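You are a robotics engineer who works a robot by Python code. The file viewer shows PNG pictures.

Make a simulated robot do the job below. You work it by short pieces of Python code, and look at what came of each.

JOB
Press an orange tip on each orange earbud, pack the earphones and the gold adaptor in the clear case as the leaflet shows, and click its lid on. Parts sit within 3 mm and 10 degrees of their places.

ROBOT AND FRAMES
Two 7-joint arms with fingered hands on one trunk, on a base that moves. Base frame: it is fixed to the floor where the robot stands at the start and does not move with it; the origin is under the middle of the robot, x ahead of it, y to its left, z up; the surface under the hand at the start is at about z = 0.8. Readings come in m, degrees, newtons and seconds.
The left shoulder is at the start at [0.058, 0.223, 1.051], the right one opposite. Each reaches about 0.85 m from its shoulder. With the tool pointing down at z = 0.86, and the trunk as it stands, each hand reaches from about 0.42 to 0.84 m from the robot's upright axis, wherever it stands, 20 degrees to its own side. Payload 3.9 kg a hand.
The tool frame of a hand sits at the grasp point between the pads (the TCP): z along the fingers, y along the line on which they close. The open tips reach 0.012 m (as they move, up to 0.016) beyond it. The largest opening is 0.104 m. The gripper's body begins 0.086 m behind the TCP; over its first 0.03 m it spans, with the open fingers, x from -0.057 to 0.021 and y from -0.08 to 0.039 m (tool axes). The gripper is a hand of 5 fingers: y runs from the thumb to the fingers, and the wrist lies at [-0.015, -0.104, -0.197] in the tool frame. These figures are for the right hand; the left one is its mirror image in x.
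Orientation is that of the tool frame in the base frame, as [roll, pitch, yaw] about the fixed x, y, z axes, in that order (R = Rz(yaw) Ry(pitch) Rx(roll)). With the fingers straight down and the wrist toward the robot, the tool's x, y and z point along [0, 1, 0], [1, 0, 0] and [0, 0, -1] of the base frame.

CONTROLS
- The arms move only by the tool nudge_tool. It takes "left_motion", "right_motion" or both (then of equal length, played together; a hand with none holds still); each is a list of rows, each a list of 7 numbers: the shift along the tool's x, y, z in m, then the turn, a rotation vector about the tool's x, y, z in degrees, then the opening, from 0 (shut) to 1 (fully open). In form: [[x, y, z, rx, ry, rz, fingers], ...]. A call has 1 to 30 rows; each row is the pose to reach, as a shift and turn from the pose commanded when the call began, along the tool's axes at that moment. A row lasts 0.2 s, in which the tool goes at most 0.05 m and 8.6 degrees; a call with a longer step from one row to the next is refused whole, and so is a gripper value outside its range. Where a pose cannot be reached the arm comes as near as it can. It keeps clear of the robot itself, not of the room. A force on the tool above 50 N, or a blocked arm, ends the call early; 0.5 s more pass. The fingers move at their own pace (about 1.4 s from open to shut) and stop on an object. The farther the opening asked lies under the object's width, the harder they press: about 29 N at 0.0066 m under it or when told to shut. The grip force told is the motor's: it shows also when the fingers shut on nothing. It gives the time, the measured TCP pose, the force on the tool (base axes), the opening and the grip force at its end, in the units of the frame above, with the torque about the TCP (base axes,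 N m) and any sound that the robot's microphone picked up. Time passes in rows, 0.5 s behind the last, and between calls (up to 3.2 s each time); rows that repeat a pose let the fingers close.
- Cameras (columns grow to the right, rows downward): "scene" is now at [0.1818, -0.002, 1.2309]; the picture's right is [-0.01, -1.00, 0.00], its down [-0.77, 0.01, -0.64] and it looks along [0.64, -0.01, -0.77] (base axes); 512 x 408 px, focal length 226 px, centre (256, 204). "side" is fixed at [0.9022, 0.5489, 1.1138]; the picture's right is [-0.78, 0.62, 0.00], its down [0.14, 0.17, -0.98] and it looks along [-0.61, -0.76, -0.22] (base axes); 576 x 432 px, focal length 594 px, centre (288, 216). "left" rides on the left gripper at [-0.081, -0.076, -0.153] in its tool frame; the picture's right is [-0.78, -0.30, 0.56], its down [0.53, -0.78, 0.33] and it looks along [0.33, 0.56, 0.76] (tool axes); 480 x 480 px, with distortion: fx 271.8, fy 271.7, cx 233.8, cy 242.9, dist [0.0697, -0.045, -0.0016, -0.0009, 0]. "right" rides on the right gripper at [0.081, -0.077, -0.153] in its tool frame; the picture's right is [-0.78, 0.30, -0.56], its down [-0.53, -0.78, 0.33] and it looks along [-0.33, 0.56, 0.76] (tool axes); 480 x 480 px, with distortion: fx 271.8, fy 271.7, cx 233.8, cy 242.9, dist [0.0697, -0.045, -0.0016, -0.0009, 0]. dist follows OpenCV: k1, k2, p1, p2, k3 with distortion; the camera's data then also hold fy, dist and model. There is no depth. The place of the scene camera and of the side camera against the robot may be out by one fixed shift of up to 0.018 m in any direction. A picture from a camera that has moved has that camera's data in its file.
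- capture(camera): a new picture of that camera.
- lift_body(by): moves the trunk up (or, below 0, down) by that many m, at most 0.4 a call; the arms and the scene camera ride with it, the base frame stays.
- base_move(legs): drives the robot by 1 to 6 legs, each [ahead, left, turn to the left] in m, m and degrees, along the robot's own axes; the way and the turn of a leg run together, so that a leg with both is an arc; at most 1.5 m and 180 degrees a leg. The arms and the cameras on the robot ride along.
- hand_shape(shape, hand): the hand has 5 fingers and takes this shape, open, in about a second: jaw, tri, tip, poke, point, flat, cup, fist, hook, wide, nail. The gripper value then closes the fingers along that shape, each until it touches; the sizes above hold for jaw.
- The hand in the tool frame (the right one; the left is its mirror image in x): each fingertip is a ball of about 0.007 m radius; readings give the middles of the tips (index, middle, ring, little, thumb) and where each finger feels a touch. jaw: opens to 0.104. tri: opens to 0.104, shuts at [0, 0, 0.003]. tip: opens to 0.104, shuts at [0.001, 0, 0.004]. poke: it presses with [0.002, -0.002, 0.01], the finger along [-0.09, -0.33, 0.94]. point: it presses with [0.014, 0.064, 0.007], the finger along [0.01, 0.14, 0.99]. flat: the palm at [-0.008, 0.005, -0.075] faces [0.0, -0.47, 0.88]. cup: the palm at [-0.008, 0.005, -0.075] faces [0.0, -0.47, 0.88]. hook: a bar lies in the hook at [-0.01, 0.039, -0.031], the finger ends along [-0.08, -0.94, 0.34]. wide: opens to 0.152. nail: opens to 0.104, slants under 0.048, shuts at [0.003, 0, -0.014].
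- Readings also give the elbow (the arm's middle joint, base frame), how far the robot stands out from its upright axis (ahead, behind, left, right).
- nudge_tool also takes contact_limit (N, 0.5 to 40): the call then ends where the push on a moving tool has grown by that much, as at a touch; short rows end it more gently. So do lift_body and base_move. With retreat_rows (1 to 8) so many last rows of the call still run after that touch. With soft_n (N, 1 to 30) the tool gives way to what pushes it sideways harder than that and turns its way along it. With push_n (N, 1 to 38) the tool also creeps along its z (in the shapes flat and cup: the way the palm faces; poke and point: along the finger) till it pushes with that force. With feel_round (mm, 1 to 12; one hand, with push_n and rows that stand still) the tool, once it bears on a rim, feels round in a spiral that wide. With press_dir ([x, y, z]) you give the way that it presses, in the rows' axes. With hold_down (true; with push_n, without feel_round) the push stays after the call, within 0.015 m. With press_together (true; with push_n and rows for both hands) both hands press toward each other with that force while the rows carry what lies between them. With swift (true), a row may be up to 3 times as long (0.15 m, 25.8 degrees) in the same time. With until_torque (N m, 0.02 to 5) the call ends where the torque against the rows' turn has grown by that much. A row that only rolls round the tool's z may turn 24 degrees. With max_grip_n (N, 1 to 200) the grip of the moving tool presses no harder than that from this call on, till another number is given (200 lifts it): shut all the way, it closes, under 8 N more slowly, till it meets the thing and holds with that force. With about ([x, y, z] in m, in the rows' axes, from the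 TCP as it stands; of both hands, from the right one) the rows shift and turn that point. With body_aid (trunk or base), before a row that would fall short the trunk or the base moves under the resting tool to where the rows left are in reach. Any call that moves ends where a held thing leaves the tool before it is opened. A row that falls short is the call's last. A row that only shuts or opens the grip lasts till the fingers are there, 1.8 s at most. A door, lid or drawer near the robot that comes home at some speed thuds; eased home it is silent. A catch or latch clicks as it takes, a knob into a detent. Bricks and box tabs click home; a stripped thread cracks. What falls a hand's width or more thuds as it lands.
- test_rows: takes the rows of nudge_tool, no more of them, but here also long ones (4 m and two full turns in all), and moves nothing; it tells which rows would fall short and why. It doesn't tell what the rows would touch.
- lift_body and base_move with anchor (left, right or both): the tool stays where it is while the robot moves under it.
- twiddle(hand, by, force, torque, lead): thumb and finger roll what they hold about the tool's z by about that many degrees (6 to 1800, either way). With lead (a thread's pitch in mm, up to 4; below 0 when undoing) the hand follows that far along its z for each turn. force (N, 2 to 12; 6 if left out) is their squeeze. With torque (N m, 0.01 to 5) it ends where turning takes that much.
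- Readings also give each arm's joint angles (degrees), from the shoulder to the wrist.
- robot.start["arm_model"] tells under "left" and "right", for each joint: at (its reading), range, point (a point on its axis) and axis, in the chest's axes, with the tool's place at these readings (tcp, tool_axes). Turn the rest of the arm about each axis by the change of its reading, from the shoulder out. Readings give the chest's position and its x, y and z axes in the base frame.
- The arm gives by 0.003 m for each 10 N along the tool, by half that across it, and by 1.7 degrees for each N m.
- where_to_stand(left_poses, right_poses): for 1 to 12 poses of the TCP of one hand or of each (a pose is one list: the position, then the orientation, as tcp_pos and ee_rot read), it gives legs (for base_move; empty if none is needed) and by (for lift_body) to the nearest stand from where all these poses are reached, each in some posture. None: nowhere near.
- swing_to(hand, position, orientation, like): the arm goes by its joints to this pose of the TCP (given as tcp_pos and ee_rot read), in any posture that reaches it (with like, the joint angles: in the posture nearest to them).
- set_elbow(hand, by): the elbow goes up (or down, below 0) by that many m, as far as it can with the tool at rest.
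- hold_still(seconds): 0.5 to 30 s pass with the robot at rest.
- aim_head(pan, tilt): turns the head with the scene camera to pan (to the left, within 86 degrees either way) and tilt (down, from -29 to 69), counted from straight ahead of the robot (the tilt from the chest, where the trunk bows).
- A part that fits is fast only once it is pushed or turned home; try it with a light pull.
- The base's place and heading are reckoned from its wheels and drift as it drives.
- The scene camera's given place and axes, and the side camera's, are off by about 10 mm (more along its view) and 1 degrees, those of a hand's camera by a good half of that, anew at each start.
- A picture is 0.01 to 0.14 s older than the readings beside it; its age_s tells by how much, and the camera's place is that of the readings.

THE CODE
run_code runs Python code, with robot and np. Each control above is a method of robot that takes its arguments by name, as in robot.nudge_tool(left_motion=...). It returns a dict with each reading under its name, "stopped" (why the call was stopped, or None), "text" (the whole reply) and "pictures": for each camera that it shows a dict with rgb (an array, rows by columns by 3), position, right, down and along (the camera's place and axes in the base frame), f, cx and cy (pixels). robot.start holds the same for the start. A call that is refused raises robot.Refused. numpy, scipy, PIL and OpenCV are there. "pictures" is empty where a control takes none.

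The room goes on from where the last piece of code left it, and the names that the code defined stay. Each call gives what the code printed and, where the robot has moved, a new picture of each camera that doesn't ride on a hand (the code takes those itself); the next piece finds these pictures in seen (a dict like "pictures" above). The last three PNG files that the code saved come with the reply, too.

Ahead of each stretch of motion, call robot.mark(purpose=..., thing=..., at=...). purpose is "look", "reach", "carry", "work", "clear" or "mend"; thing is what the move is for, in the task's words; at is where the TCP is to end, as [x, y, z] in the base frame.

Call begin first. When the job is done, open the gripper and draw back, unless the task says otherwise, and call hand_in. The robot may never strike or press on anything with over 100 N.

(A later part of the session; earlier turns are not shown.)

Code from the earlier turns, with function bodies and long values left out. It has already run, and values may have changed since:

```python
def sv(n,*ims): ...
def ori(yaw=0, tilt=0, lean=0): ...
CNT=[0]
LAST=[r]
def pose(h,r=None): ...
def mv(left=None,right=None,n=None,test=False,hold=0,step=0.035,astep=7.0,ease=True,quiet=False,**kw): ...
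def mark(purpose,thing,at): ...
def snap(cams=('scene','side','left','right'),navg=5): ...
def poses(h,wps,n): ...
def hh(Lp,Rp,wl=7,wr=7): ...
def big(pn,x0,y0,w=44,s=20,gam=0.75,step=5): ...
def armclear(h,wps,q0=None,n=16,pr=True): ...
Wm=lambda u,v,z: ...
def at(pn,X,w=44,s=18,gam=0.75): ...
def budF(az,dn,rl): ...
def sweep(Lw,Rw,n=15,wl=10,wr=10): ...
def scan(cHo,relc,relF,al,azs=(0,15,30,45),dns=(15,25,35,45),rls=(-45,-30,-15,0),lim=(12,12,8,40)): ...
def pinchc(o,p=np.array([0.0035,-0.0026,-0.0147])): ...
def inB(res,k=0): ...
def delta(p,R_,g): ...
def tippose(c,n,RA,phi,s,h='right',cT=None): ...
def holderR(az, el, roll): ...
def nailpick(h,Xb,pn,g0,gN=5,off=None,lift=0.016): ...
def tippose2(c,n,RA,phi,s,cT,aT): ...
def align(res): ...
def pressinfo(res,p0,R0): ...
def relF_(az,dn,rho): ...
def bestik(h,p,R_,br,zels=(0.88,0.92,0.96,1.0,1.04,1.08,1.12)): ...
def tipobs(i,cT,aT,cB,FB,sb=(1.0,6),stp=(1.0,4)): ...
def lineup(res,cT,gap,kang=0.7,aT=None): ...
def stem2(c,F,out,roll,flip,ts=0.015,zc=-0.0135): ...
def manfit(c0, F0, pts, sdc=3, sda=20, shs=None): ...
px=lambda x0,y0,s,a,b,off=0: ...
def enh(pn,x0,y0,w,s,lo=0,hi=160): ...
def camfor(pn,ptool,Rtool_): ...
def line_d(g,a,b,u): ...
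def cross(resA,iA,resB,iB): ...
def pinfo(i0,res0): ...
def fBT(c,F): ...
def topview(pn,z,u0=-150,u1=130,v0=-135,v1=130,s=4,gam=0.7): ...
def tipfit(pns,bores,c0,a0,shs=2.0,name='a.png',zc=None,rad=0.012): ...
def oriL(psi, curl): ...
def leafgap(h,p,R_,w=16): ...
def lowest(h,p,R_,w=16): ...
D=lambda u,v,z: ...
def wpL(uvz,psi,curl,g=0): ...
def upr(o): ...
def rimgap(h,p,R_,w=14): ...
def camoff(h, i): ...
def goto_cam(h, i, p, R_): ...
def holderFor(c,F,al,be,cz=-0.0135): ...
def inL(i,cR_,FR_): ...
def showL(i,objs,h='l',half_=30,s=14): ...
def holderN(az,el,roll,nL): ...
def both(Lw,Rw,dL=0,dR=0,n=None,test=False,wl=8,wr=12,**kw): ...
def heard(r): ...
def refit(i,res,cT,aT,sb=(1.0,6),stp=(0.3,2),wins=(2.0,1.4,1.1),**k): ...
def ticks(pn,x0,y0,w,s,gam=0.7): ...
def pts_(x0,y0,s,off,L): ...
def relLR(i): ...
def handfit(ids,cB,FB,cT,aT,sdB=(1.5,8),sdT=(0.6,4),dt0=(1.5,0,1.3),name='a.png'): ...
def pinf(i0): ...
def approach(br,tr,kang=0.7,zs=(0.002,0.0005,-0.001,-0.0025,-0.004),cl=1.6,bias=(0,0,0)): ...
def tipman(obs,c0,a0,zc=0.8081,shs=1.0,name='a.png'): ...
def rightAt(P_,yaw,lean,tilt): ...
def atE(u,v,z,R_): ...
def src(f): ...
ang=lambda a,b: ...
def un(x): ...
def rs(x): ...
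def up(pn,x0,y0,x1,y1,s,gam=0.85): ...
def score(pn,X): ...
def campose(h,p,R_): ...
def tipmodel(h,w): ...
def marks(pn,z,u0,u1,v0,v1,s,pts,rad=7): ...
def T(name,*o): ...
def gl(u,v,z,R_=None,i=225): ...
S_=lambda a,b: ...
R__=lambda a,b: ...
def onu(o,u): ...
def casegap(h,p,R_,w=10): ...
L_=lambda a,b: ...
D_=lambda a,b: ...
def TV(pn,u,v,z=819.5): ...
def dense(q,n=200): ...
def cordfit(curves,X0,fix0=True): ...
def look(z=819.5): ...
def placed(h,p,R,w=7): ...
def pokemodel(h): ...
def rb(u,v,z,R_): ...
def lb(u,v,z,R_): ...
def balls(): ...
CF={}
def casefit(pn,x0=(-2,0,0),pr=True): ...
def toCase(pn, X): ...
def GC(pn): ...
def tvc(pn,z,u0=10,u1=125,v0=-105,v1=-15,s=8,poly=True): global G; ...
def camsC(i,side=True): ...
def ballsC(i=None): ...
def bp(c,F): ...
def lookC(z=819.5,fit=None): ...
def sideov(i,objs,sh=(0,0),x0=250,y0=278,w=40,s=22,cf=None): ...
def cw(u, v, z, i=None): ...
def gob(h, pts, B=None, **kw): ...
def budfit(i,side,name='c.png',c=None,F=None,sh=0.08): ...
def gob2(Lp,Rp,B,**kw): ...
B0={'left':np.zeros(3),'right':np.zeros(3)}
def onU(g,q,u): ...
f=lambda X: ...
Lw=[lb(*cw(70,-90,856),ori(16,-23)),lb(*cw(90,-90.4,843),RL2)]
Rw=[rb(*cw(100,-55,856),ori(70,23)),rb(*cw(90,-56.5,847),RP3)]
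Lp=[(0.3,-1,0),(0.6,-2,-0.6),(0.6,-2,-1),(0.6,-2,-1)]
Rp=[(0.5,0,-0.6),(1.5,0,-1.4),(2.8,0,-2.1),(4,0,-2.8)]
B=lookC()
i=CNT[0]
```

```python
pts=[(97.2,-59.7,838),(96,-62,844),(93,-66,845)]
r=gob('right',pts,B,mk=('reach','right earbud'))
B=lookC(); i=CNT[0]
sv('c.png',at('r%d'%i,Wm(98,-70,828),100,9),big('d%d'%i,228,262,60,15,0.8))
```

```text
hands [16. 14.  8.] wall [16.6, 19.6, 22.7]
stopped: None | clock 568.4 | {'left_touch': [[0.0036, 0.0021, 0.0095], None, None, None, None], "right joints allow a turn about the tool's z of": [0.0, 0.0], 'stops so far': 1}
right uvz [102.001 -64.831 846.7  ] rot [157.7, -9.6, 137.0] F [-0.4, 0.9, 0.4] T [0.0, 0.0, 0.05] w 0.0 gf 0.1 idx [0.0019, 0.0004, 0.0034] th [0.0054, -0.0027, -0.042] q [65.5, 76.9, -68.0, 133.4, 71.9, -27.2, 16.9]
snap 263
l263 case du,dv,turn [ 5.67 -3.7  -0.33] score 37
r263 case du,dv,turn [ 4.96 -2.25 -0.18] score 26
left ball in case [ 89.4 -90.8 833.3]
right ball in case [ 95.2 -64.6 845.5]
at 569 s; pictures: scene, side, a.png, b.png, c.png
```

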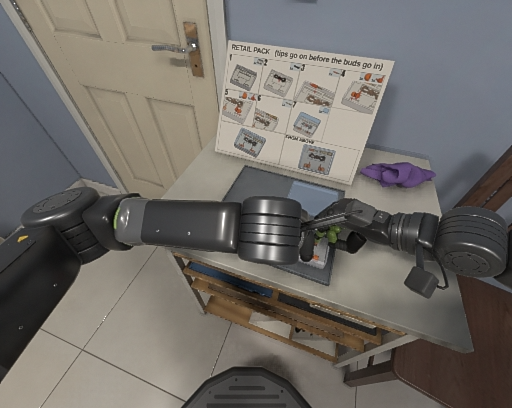

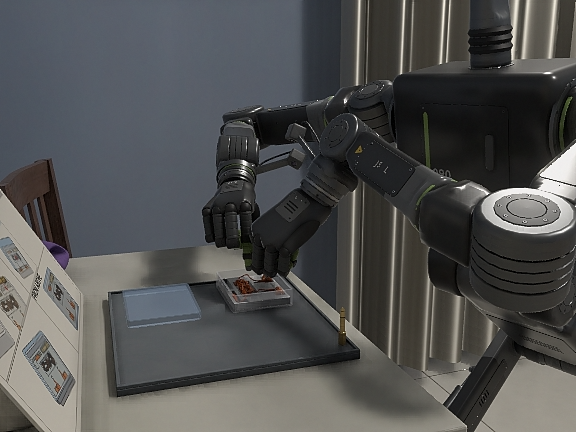

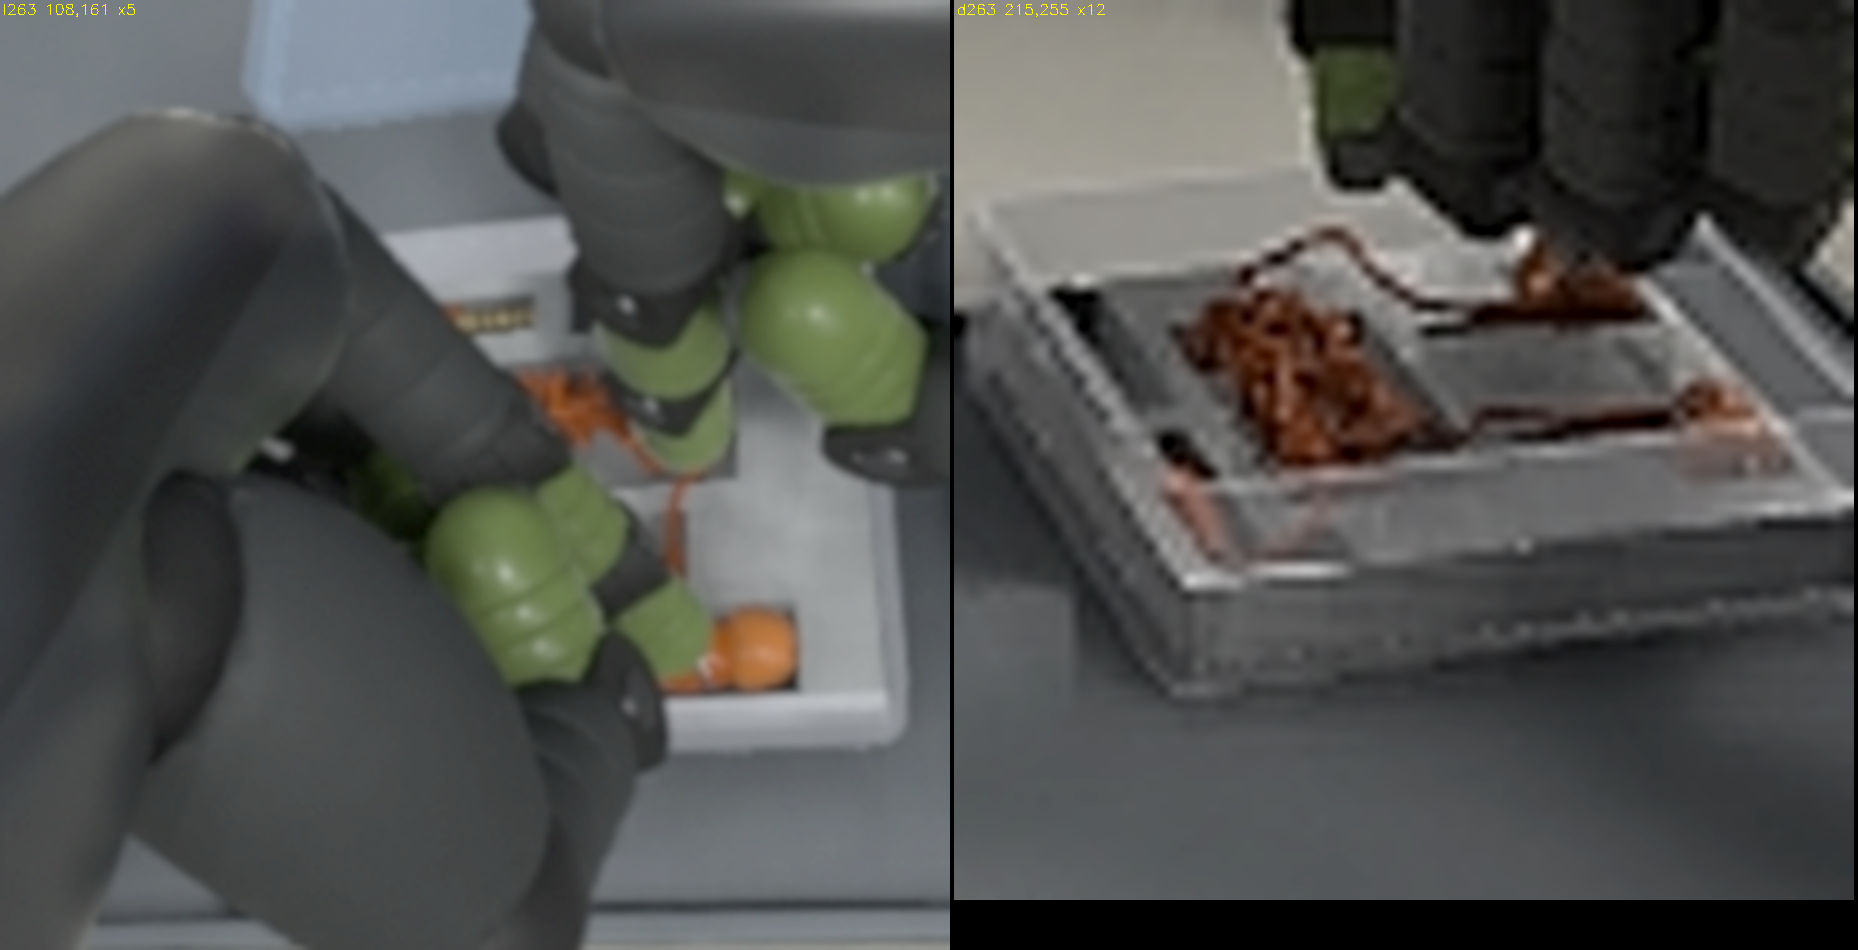

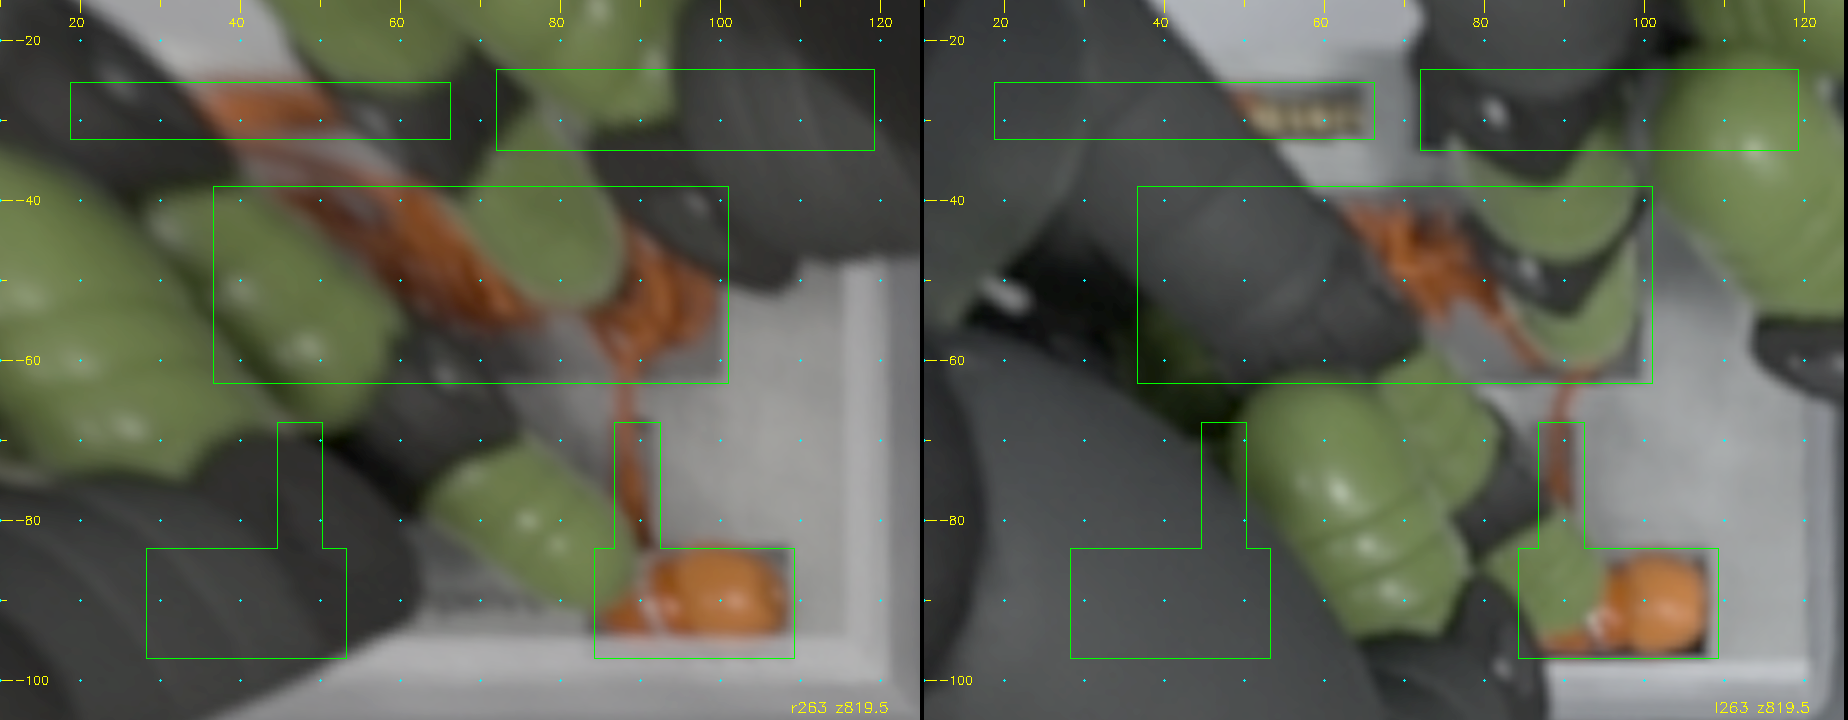

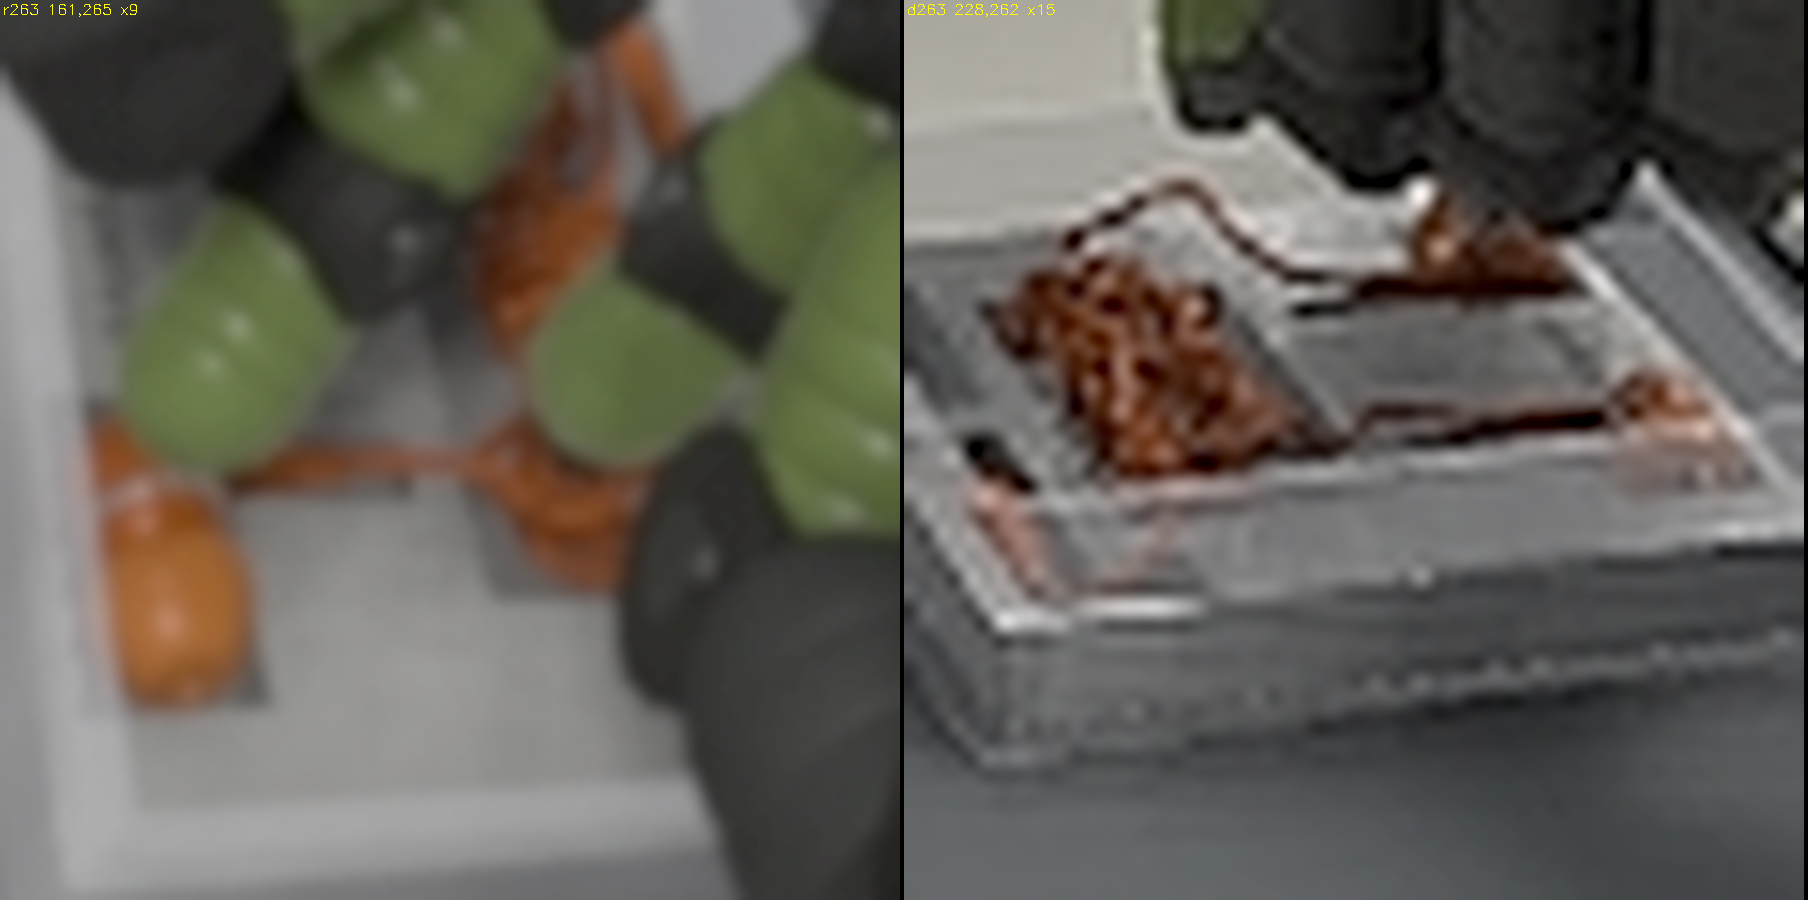

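```python
pts=[(93,-66,841),(91.5,-67.5,836),(91,-68,832),(91,-68,829.5),(91,-68,828),(91,-68,826.8)]
r=gob('right',pts,B,contact_limit=1.2,mk=('work','right earbud'))
B=lookC(); i=CNT[0]
sv('c.png',at('r%d'%i,Wm(98,-70,828),100,9),big('d%d'%i,228,262,60,15,0.8))
```

```text
hands [7. 5. 5. 5. 5. 5.] wall [18.9, 14.0, 10.1, 7.6, 6.1, 4.9]
stopped: stopped in row 6 (right hand): the force on the tool changed by as much as was asked; the commanded pose now lies on the row's line, as far along as the tool got | clock 570.6 | {'left_touch': [[-0.0013, 0.0005, 0.01], None, None, None, None], "right joints allow a turn about the tool's z of": [0.0, 0.0], 'stops so far': 1, 'stopped in row 6 (right hand)': "the force on the tool changed by as much as was asked; the commanded pose now lies on the row's line, as far along as the tool got"}
right uvz [ 97.058 -67.874 827.8  ] rot [157.7, -9.6, 137.0] F [0.9, 0.4, 1.8] T [0.0, -0.01, 0.0] w 0.0 gf 0.1 idx [0.0019, 0.0004, 0.0034] th [0.0054, -0.0027, -0.042] q [62.7, 75.5, -68.8, 133.0, 66.2, -25.8, 19.7]
snap 264
l264 case du,dv,turn [ 9.19 -4.94 -0.46] score 15
r264 case du,dv,turn [9.17 0.52 0.05] score 20
left ball in case [ 84.9 -87.9 834. ]
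right ball in case [ 84.  -71.5 827.4]
at 571 s; pictures: scene, side, a.png, b.png, c.png
```

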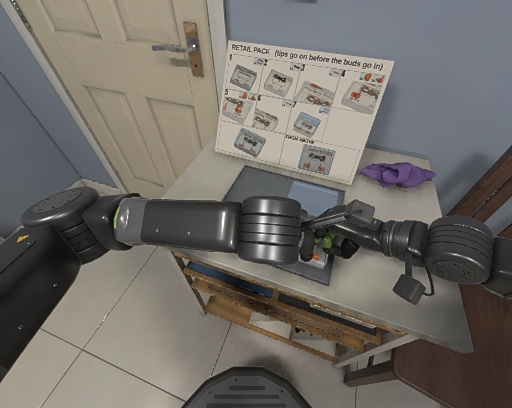

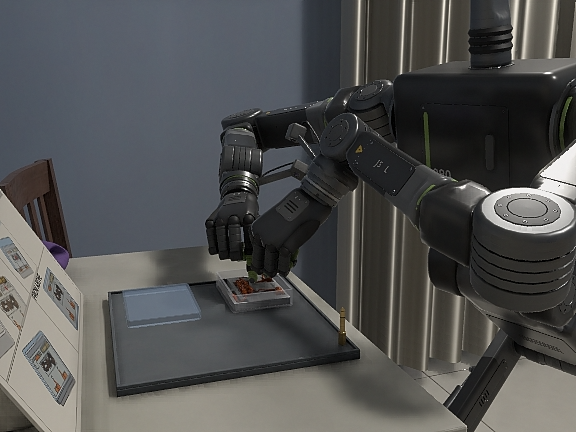

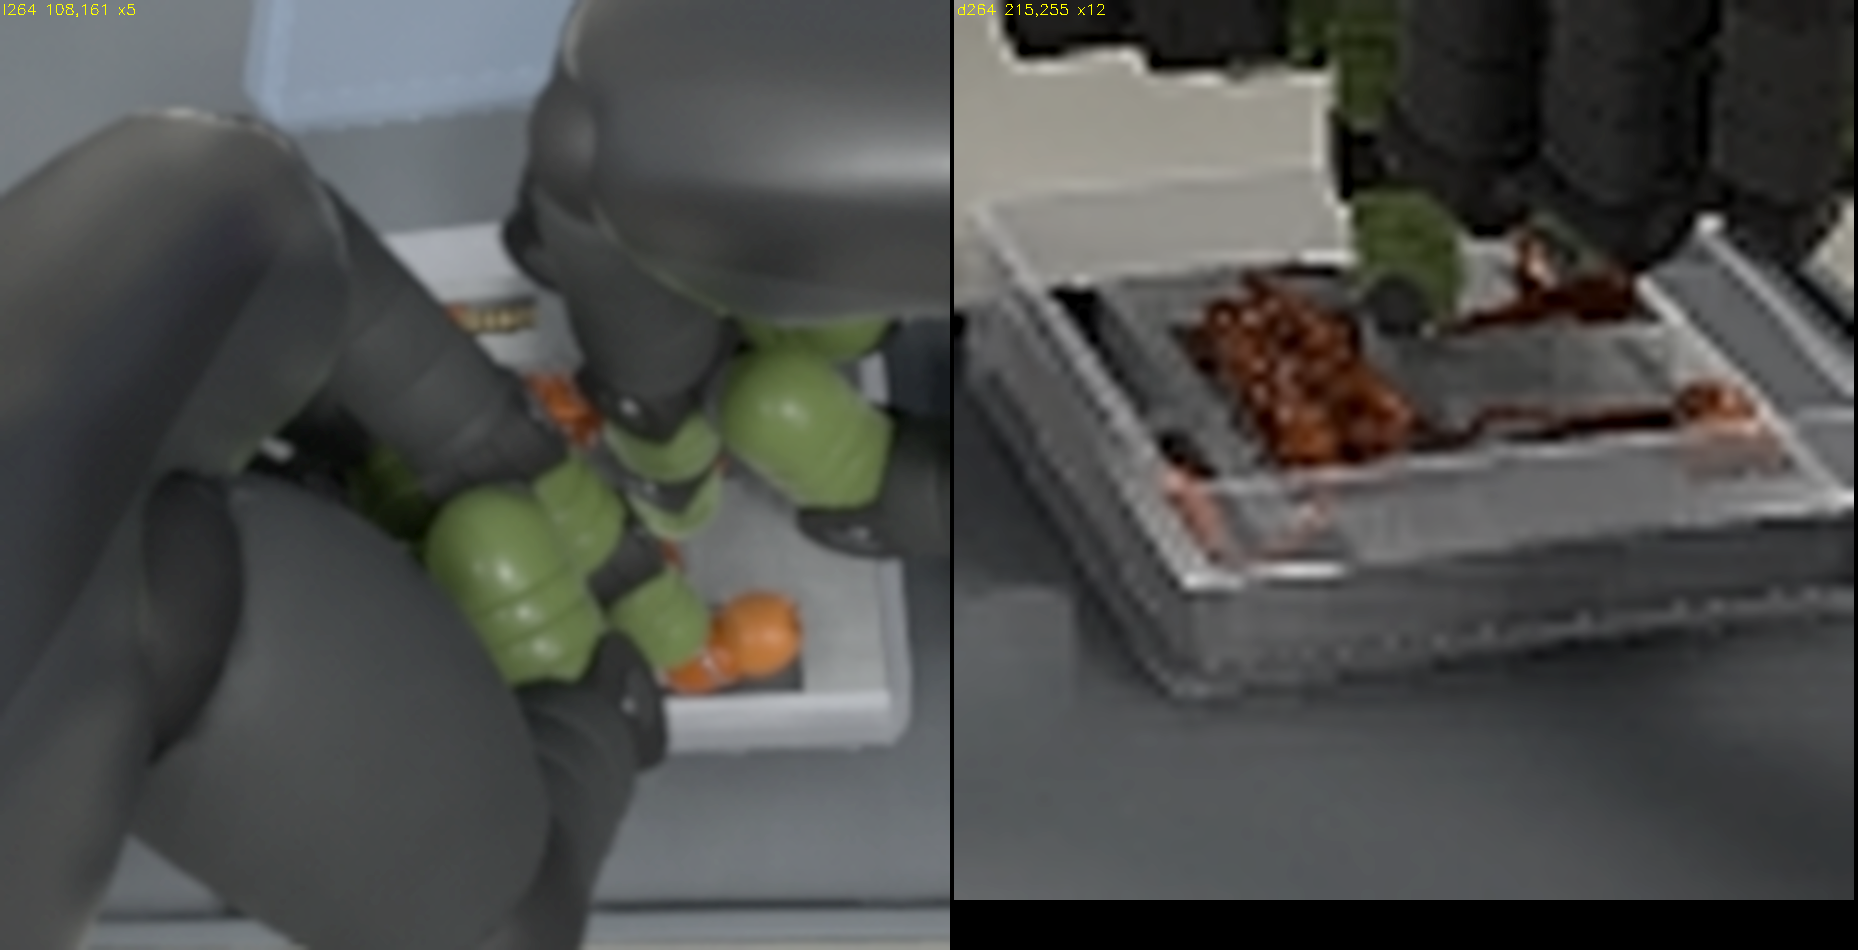

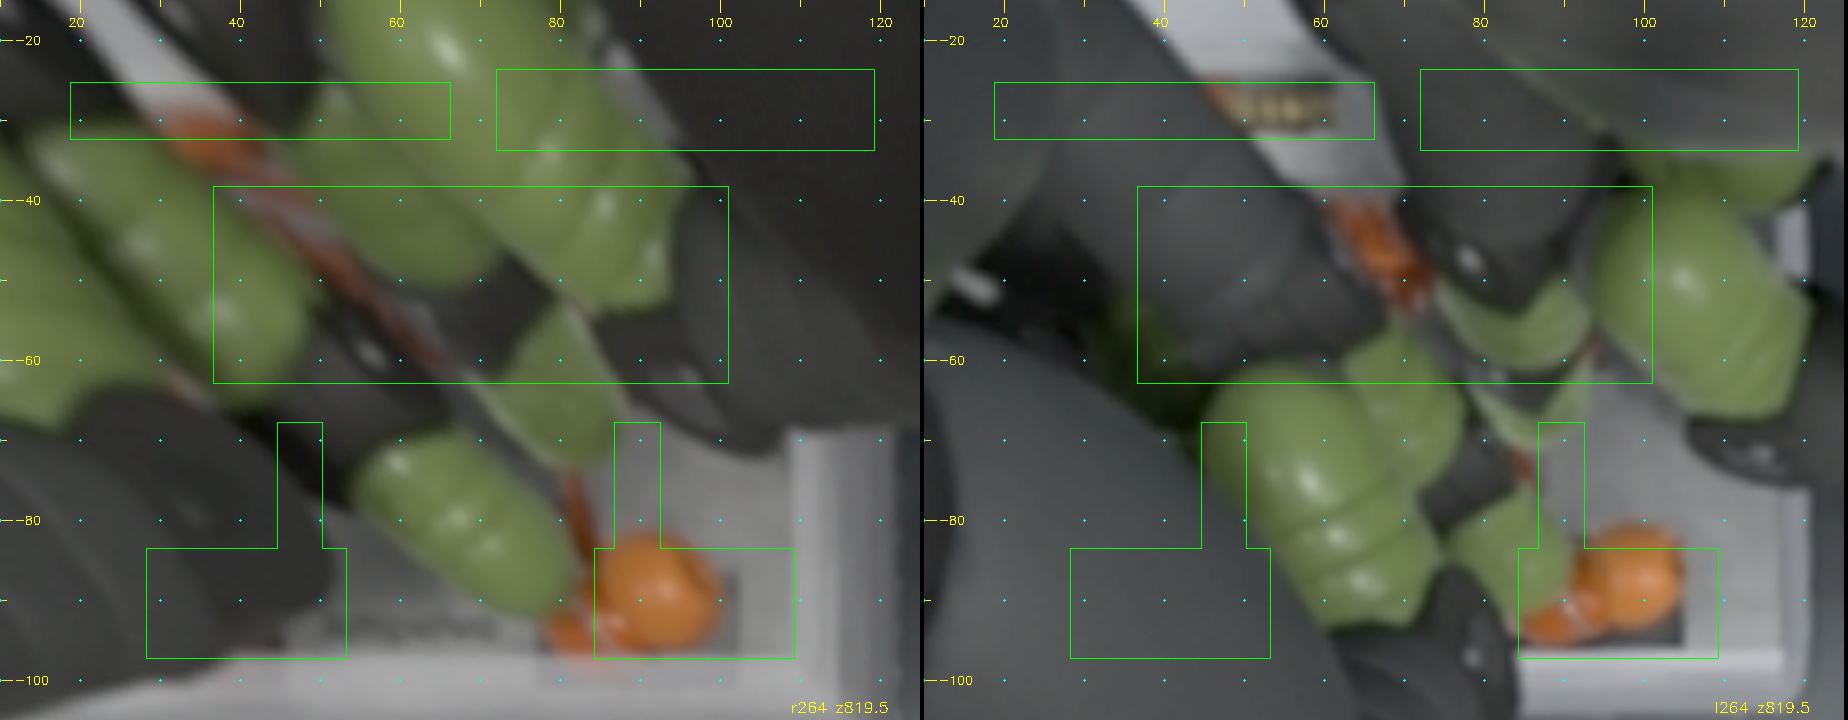

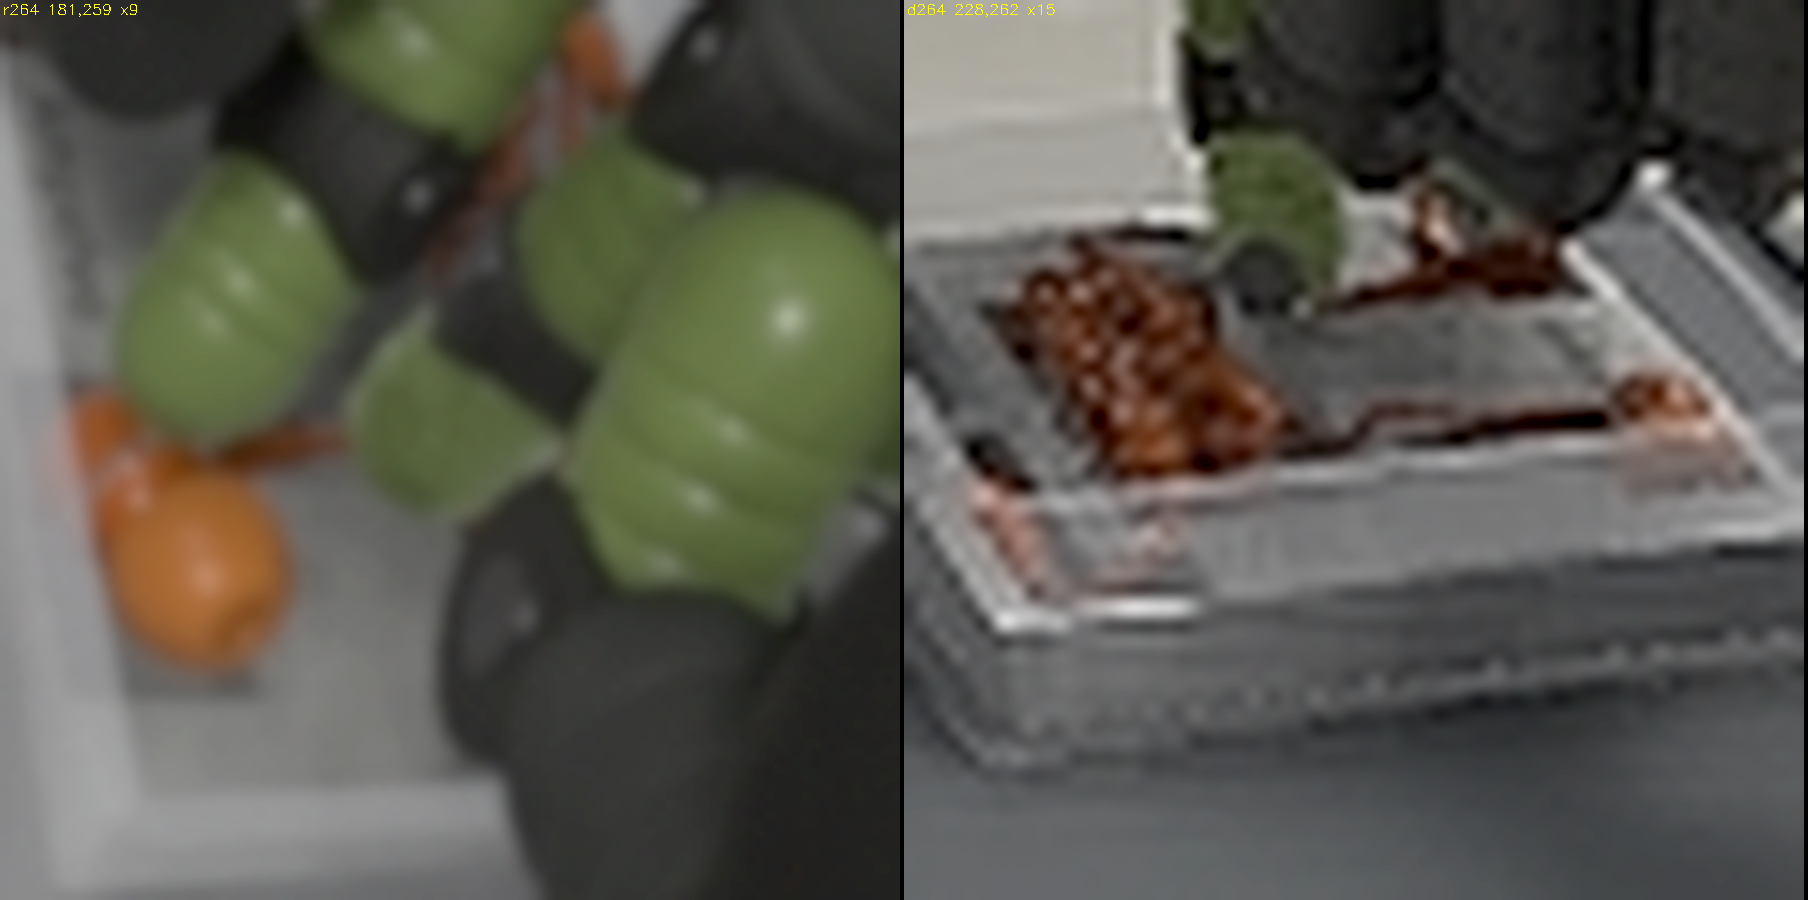

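```python
CF['l264']=np.array([5.3,-3.6,-0.4]); CF['r264']=np.array([3.2,-3.0,-0.2]); B=ballsC(264)
sv('b.png',tvc('r264',819.5),tvc('l264',819.5))
pl,Rl=pose('left')
for yaw,tilt,lean in ((20,-24,0),(30,-24,0),(35,-15,0),(35,-24,0),(20,-24,10),(20,-15,15),(30,-20,10)):
    R_=ori(yaw,tilt,lean); o_=[]
    for q in ((100,-90,841),(99,-90.5,833.5)):
        w=lb(*cw(*q),R_); o_.append((hh(w[:2],pose('right'))[0],casegap('left',w[0]-D(4.3,-3.3,0),R_)[0]))
    print(yaw,tilt,lean,o_,armclear('left',[w],pr=False)[:2])
```

```text
left ball in case [ 88.8 -89.3 834. ]
right ball in case [ 90.  -67.9 827.4]
20 -24 0 [((np.float64(1.1), 'Lindex-Rindex'), 6.0), ((np.float64(1.3), 'Lindex-Rindex'), 3.1)] (np.float64(105.26890987400475), np.float64(23.556696512220753))
30 -24 0 [((np.float64(2.5), 'Lindex-Rindex'), 6.0), ((np.float64(2.8), 'Lindex-Rindex'), 3.1)] (np.float64(101.70046772464997), np.float64(16.405608319969005))
35 -15 0 [((np.float64(1.3), 'Lindex-Rindex'), 6.0), ((np.float64(1.3), 'Lindex-Rindex'), 3.1)] (np.float64(106.90489428238945), np.float64(6.72034306547603))
35 -24 0 [((np.float64(3.3), 'Lindex-Rindex'), 6.0), ((np.float64(3.5), 'Lindex-Rindex'), 3.1)] (np.float64(99.97080186037644), np.float64(13.078204330363974))
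20 -24 10 [((np.float64(5.7), 'Lindex-Rthumb'), 6.0), ((np.float64(6.1), 'Lindex-Rindex'), 3.1)] (np.float64(101.58218816980296), np.float64(23.00479422444647))
20 -15 15 [((np.float64(5.6), 'Lindex-Rthumb'), 6.0), ((np.float64(7.9), 'Lindex-Rindex'), 3.1)] (np.float64(106.96658775577193), np.float64(15.916721049739039))
30 -20 10 [((np.float64(5.7), 'Lindex-Rthumb'), 6.0), ((np.float64(6.7), 'Lindex-Rindex'), 3.1)] (np.float64(101.83155230652696), np.float64(13.600947409138996))
at 571 s; pictures: b.png
```

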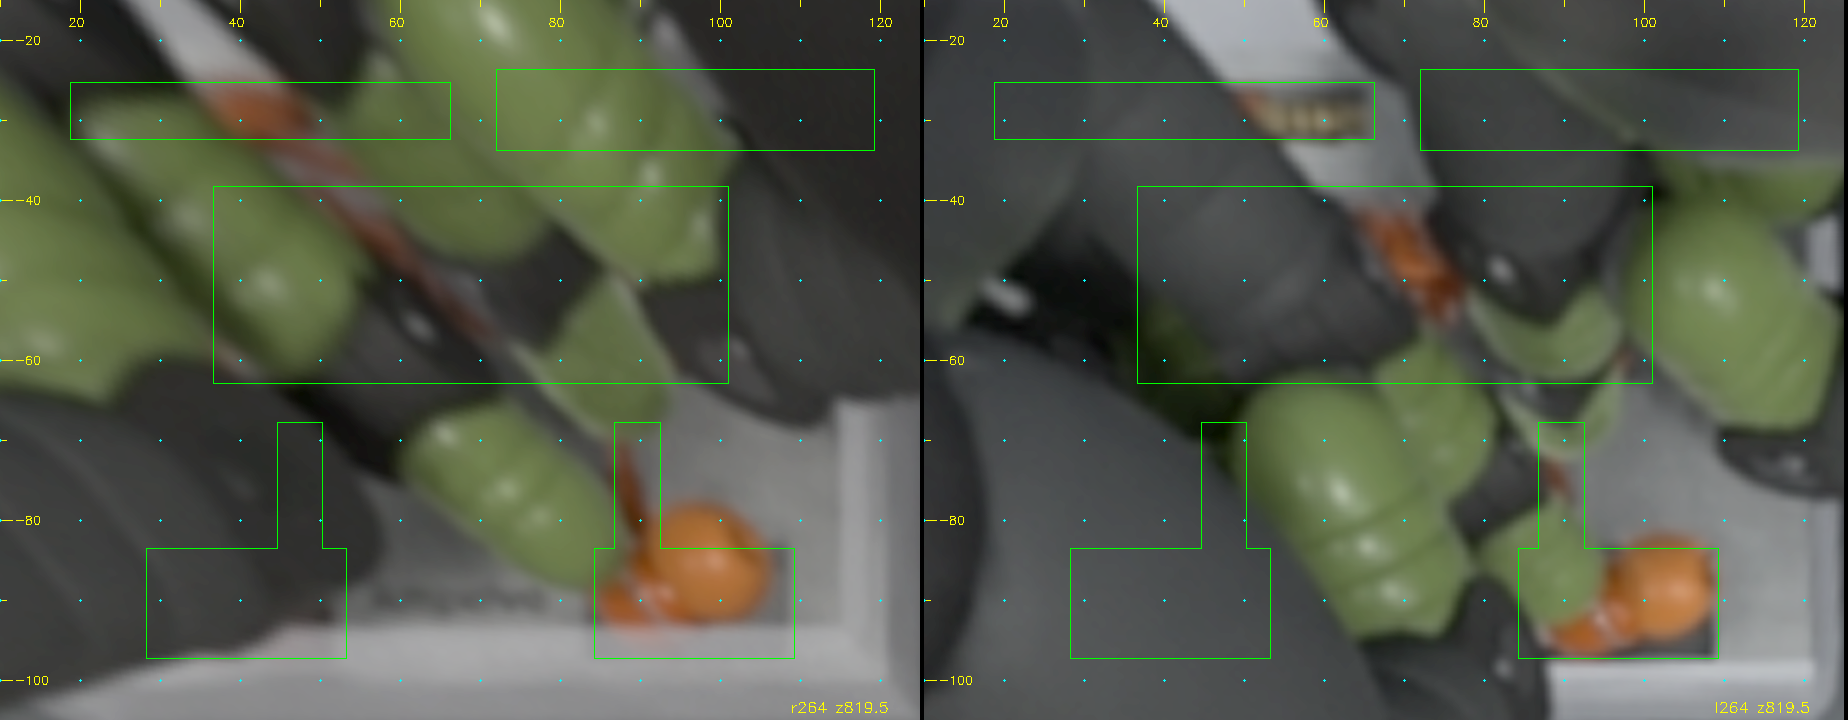

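```python
RL3=ori(20,-24,10); pl,Rl=pose('left')
bl=np.array(LAST[0]['left_fingertips'][0]); ball0=pl+Rl@bl
def lrel(q,R_): return (ball0+D(*(np.array(q)-B['left']))-R_@bl,R_,1.0)
Lw=[lrel((89,-90,840),ori(20,-24,3)),lrel((94,-90.5,844),ori(20,-24,7)),lrel((100,-90.3,844),RL3)]
print([hh(q,pose('right'))[0][0] for q in poses('left',Lw,5)])
mark('reach','right earbud',Lw[-1][0])
r=mv(left=Lw,n=5); heard(r)
snap(navg=6); i=CNT[0]; casefit('l%d'%i,(5.3,-3.6,0)); CF['r%d'%i]=CF['r264'].copy(); B=ballsC()
sv('b.png',tvc('r%d'%i,819.5),tvc('l%d'%i,819.5)); sv('c.png',at('r%d'%i,Wm(100,-84,828),100,9),big('d%d'%i,228,262,60,15,0.8))
```

```text
[np.float64(6.4), np.float64(7.1), np.float64(6.8), np.float64(6.1), np.float64(4.8)]
stopped: None | clock 572.0 | {"left joints allow a turn about the tool's z of": [190.0, -70.0], 'stops so far': 1}
left uvz [104.664 -95.36  845.2  ] rot [178.5, 26.0, 87.0] F [-0.8, 0.3, 0.2] T [-0.04, 0.0, -0.02] w 0.0002 gf 0.0 idx [-0.0018, 0.0013, 0.0026] th [-0.0054, -0.0035, -0.0409] q [80.7, 7.9, -82.7, 121.5, 31.9, -91.6, 110.9]
snap 265
l265 case du,dv,turn [10.42 -3.61 -0.48] score 7
left ball in case [ 97.1 -89.6 843.4]
right ball in case [ 89.  -67.2 828.2]
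at 572 s; pictures: scene, side, b.png, c.png
```

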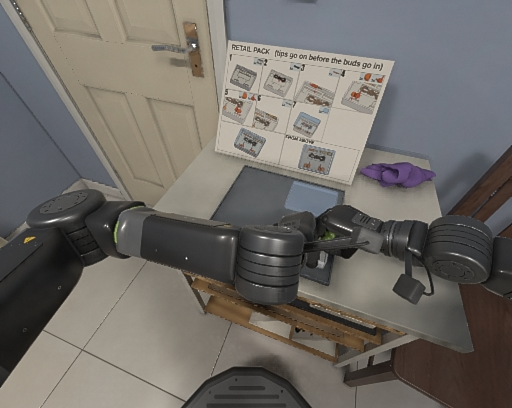

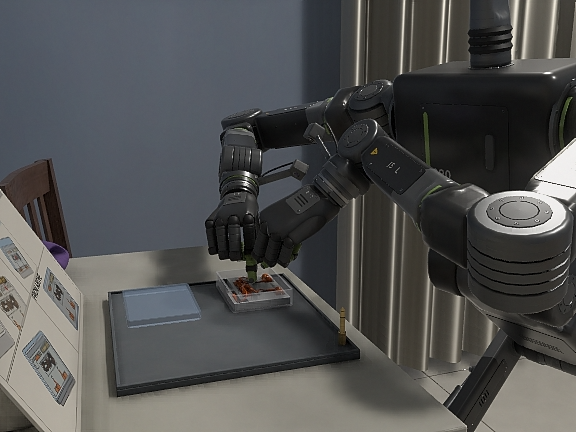

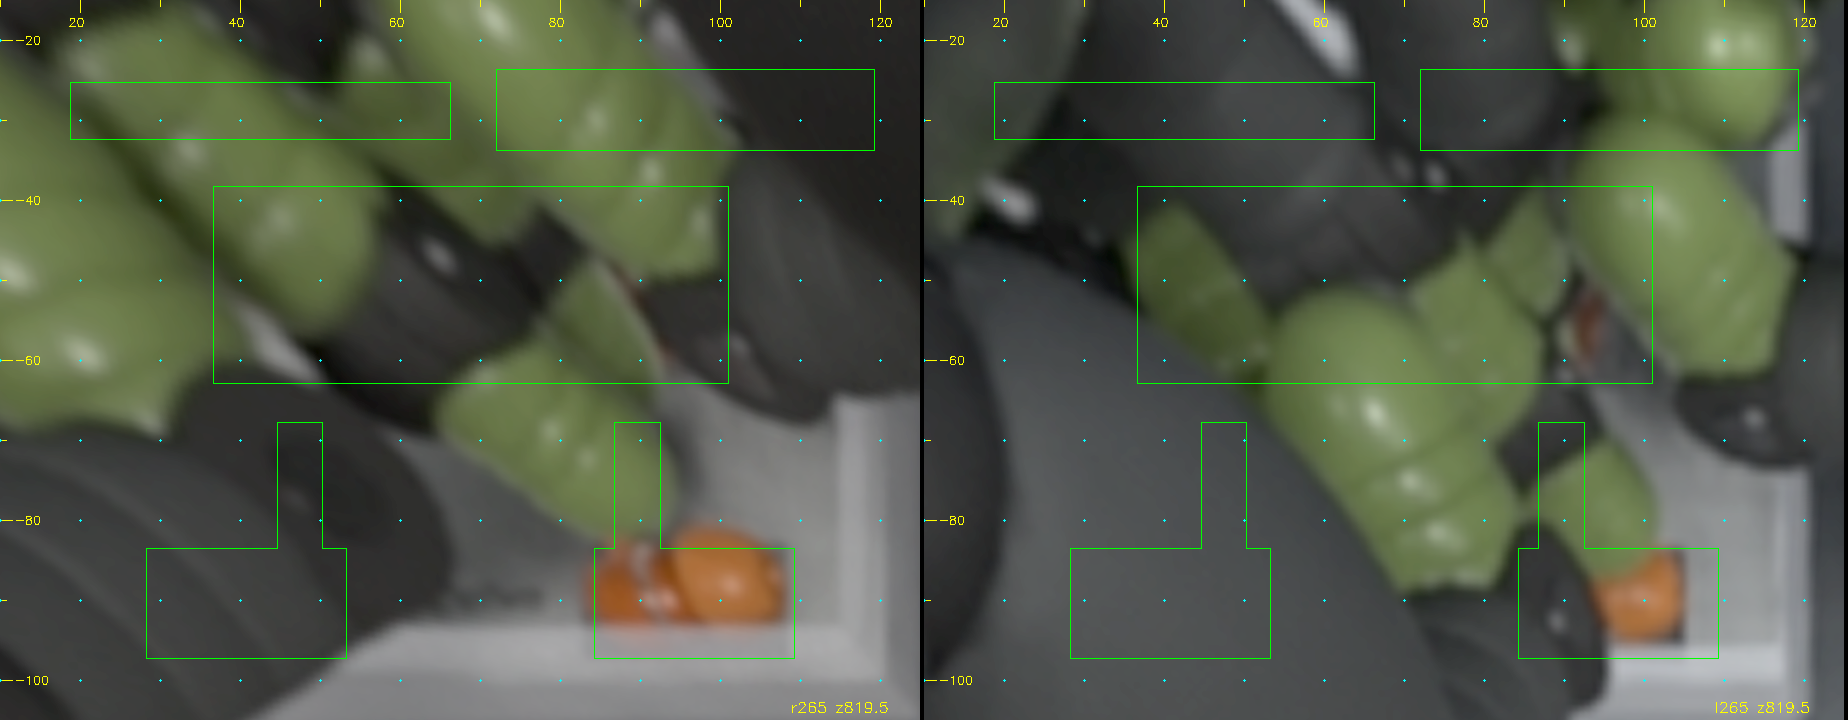

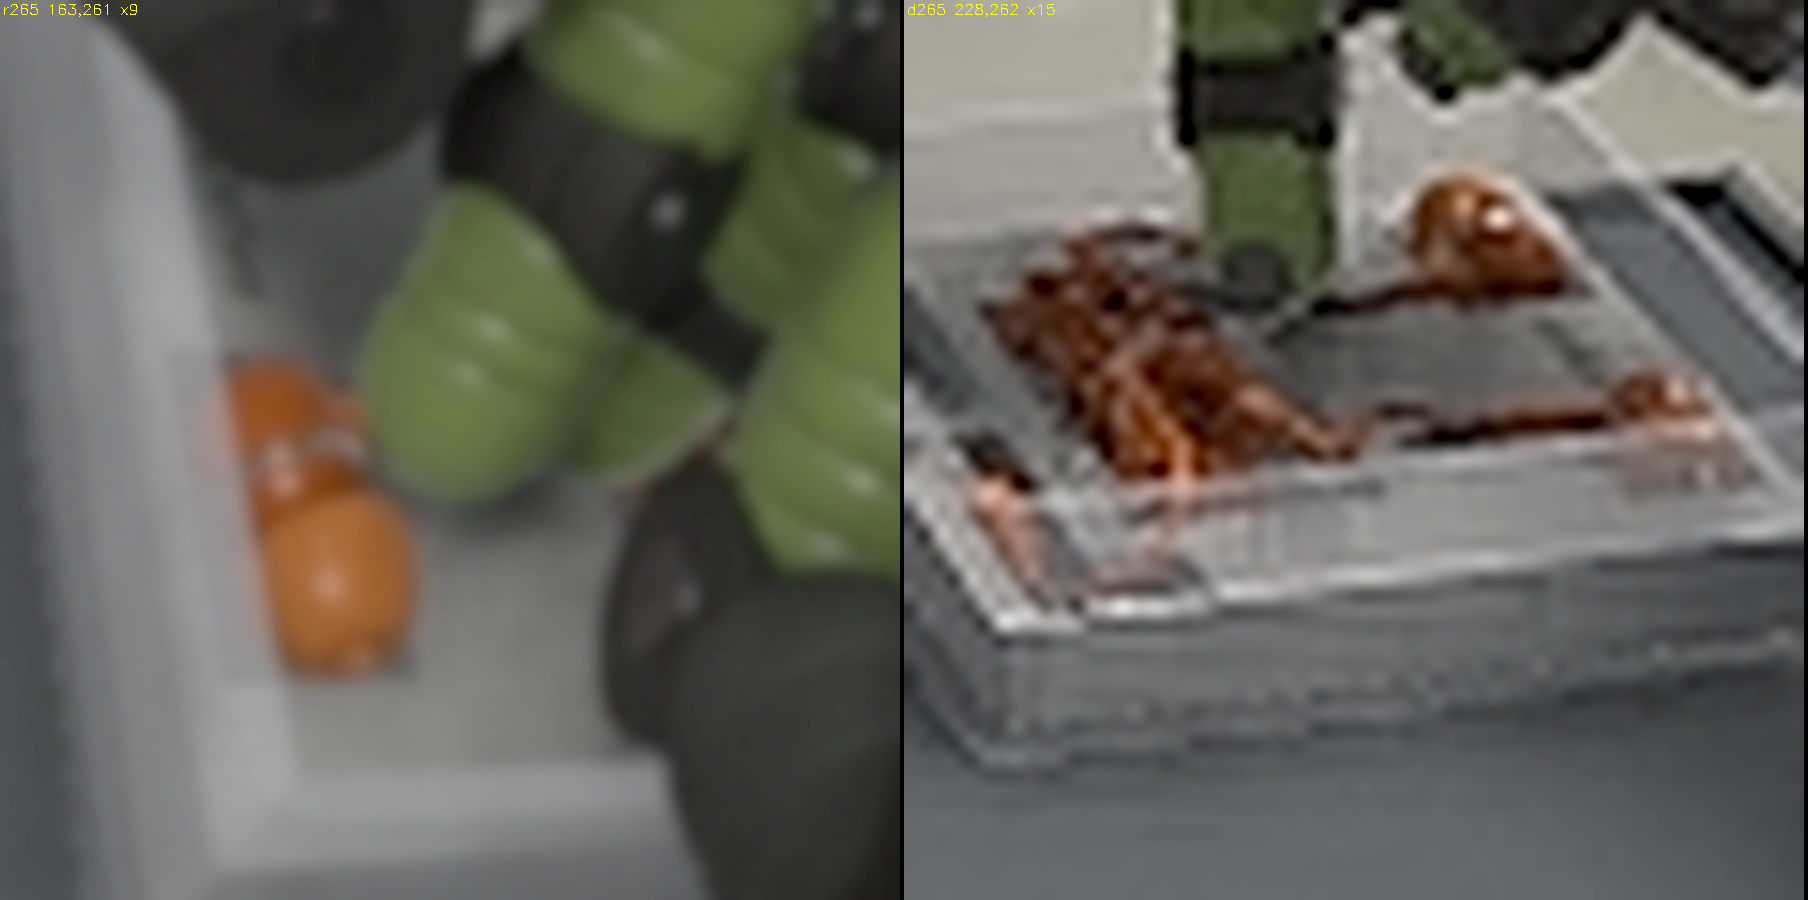

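```python
B['left']=np.array([101.3,-89.8,843.4])
pts=[(100,-90.2,840),(99.3,-90.4,837.5),(98.8,-90.5,835.8),(98.3,-90.6,834.4),(98,-90.6,833.2),(98,-90.6,832.2),(98,-90.6,831.2)]
CF['l265']=np.array([6.2,-3.6,-0.4])
r=gob('left',pts,B,contact_limit=1.5,mk=('work','right earbud'))
snap(navg=6); i=CNT[0]; CF['l%d'%i]=CF['l265'].copy(); CF['r%d'%i]=CF['r264'].copy(); B=ballsC()
sv('b.png',tvc('r%d'%i,819.5),tvc('l%d'%i,819.5)); sv('c.png',at('r%d'%i,Wm(100,-84,828),100,9),big('d%d'%i,228,262,60,15,0.8))
```

```text
hands [5. 6. 6. 6. 6. 6. 6.] wall [5.3, 4.0, 3.4, 3.1, 3.1, 3.1, 3.1]
stopped: stopped in row 7 (left hand): the force on the tool changed by as much as was asked; the commanded pose now lies on the row's line, as far along as the tool got | clock 574.0 | {'left_touch': [[0.0026, 0.0032, 0.0103], None, None, None, None], "left joints allow a turn about the tool's z of": [200.0, -70.0], 'stops so far': 1, 'stopped in row 7 (left hand)': "the force on the tool changed by as much as was asked; the commanded pose now lies on the row's line, as far along as the tool got"}
left uvz [ 99.729 -97.011 835.1  ] rot [178.7, 26.0, 87.0] F [-0.1, -1.0, 0.6] T [-0.05, 0.01, -0.02] w 0.0002 gf 0.0 idx [-0.0018, 0.0013, 0.0026] th [-0.0054, -0.0035, -0.0409] q [79.5, 8.8, -83.8, 121.7, 30.4, -90.7, 110.9]
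snap 266
left ball in case [ 96.  -91.2 834.7]
right ball in case [ 93.6 -69.3 828.4]
at 574 s; pictures: scene, side, b.png, c.png
```

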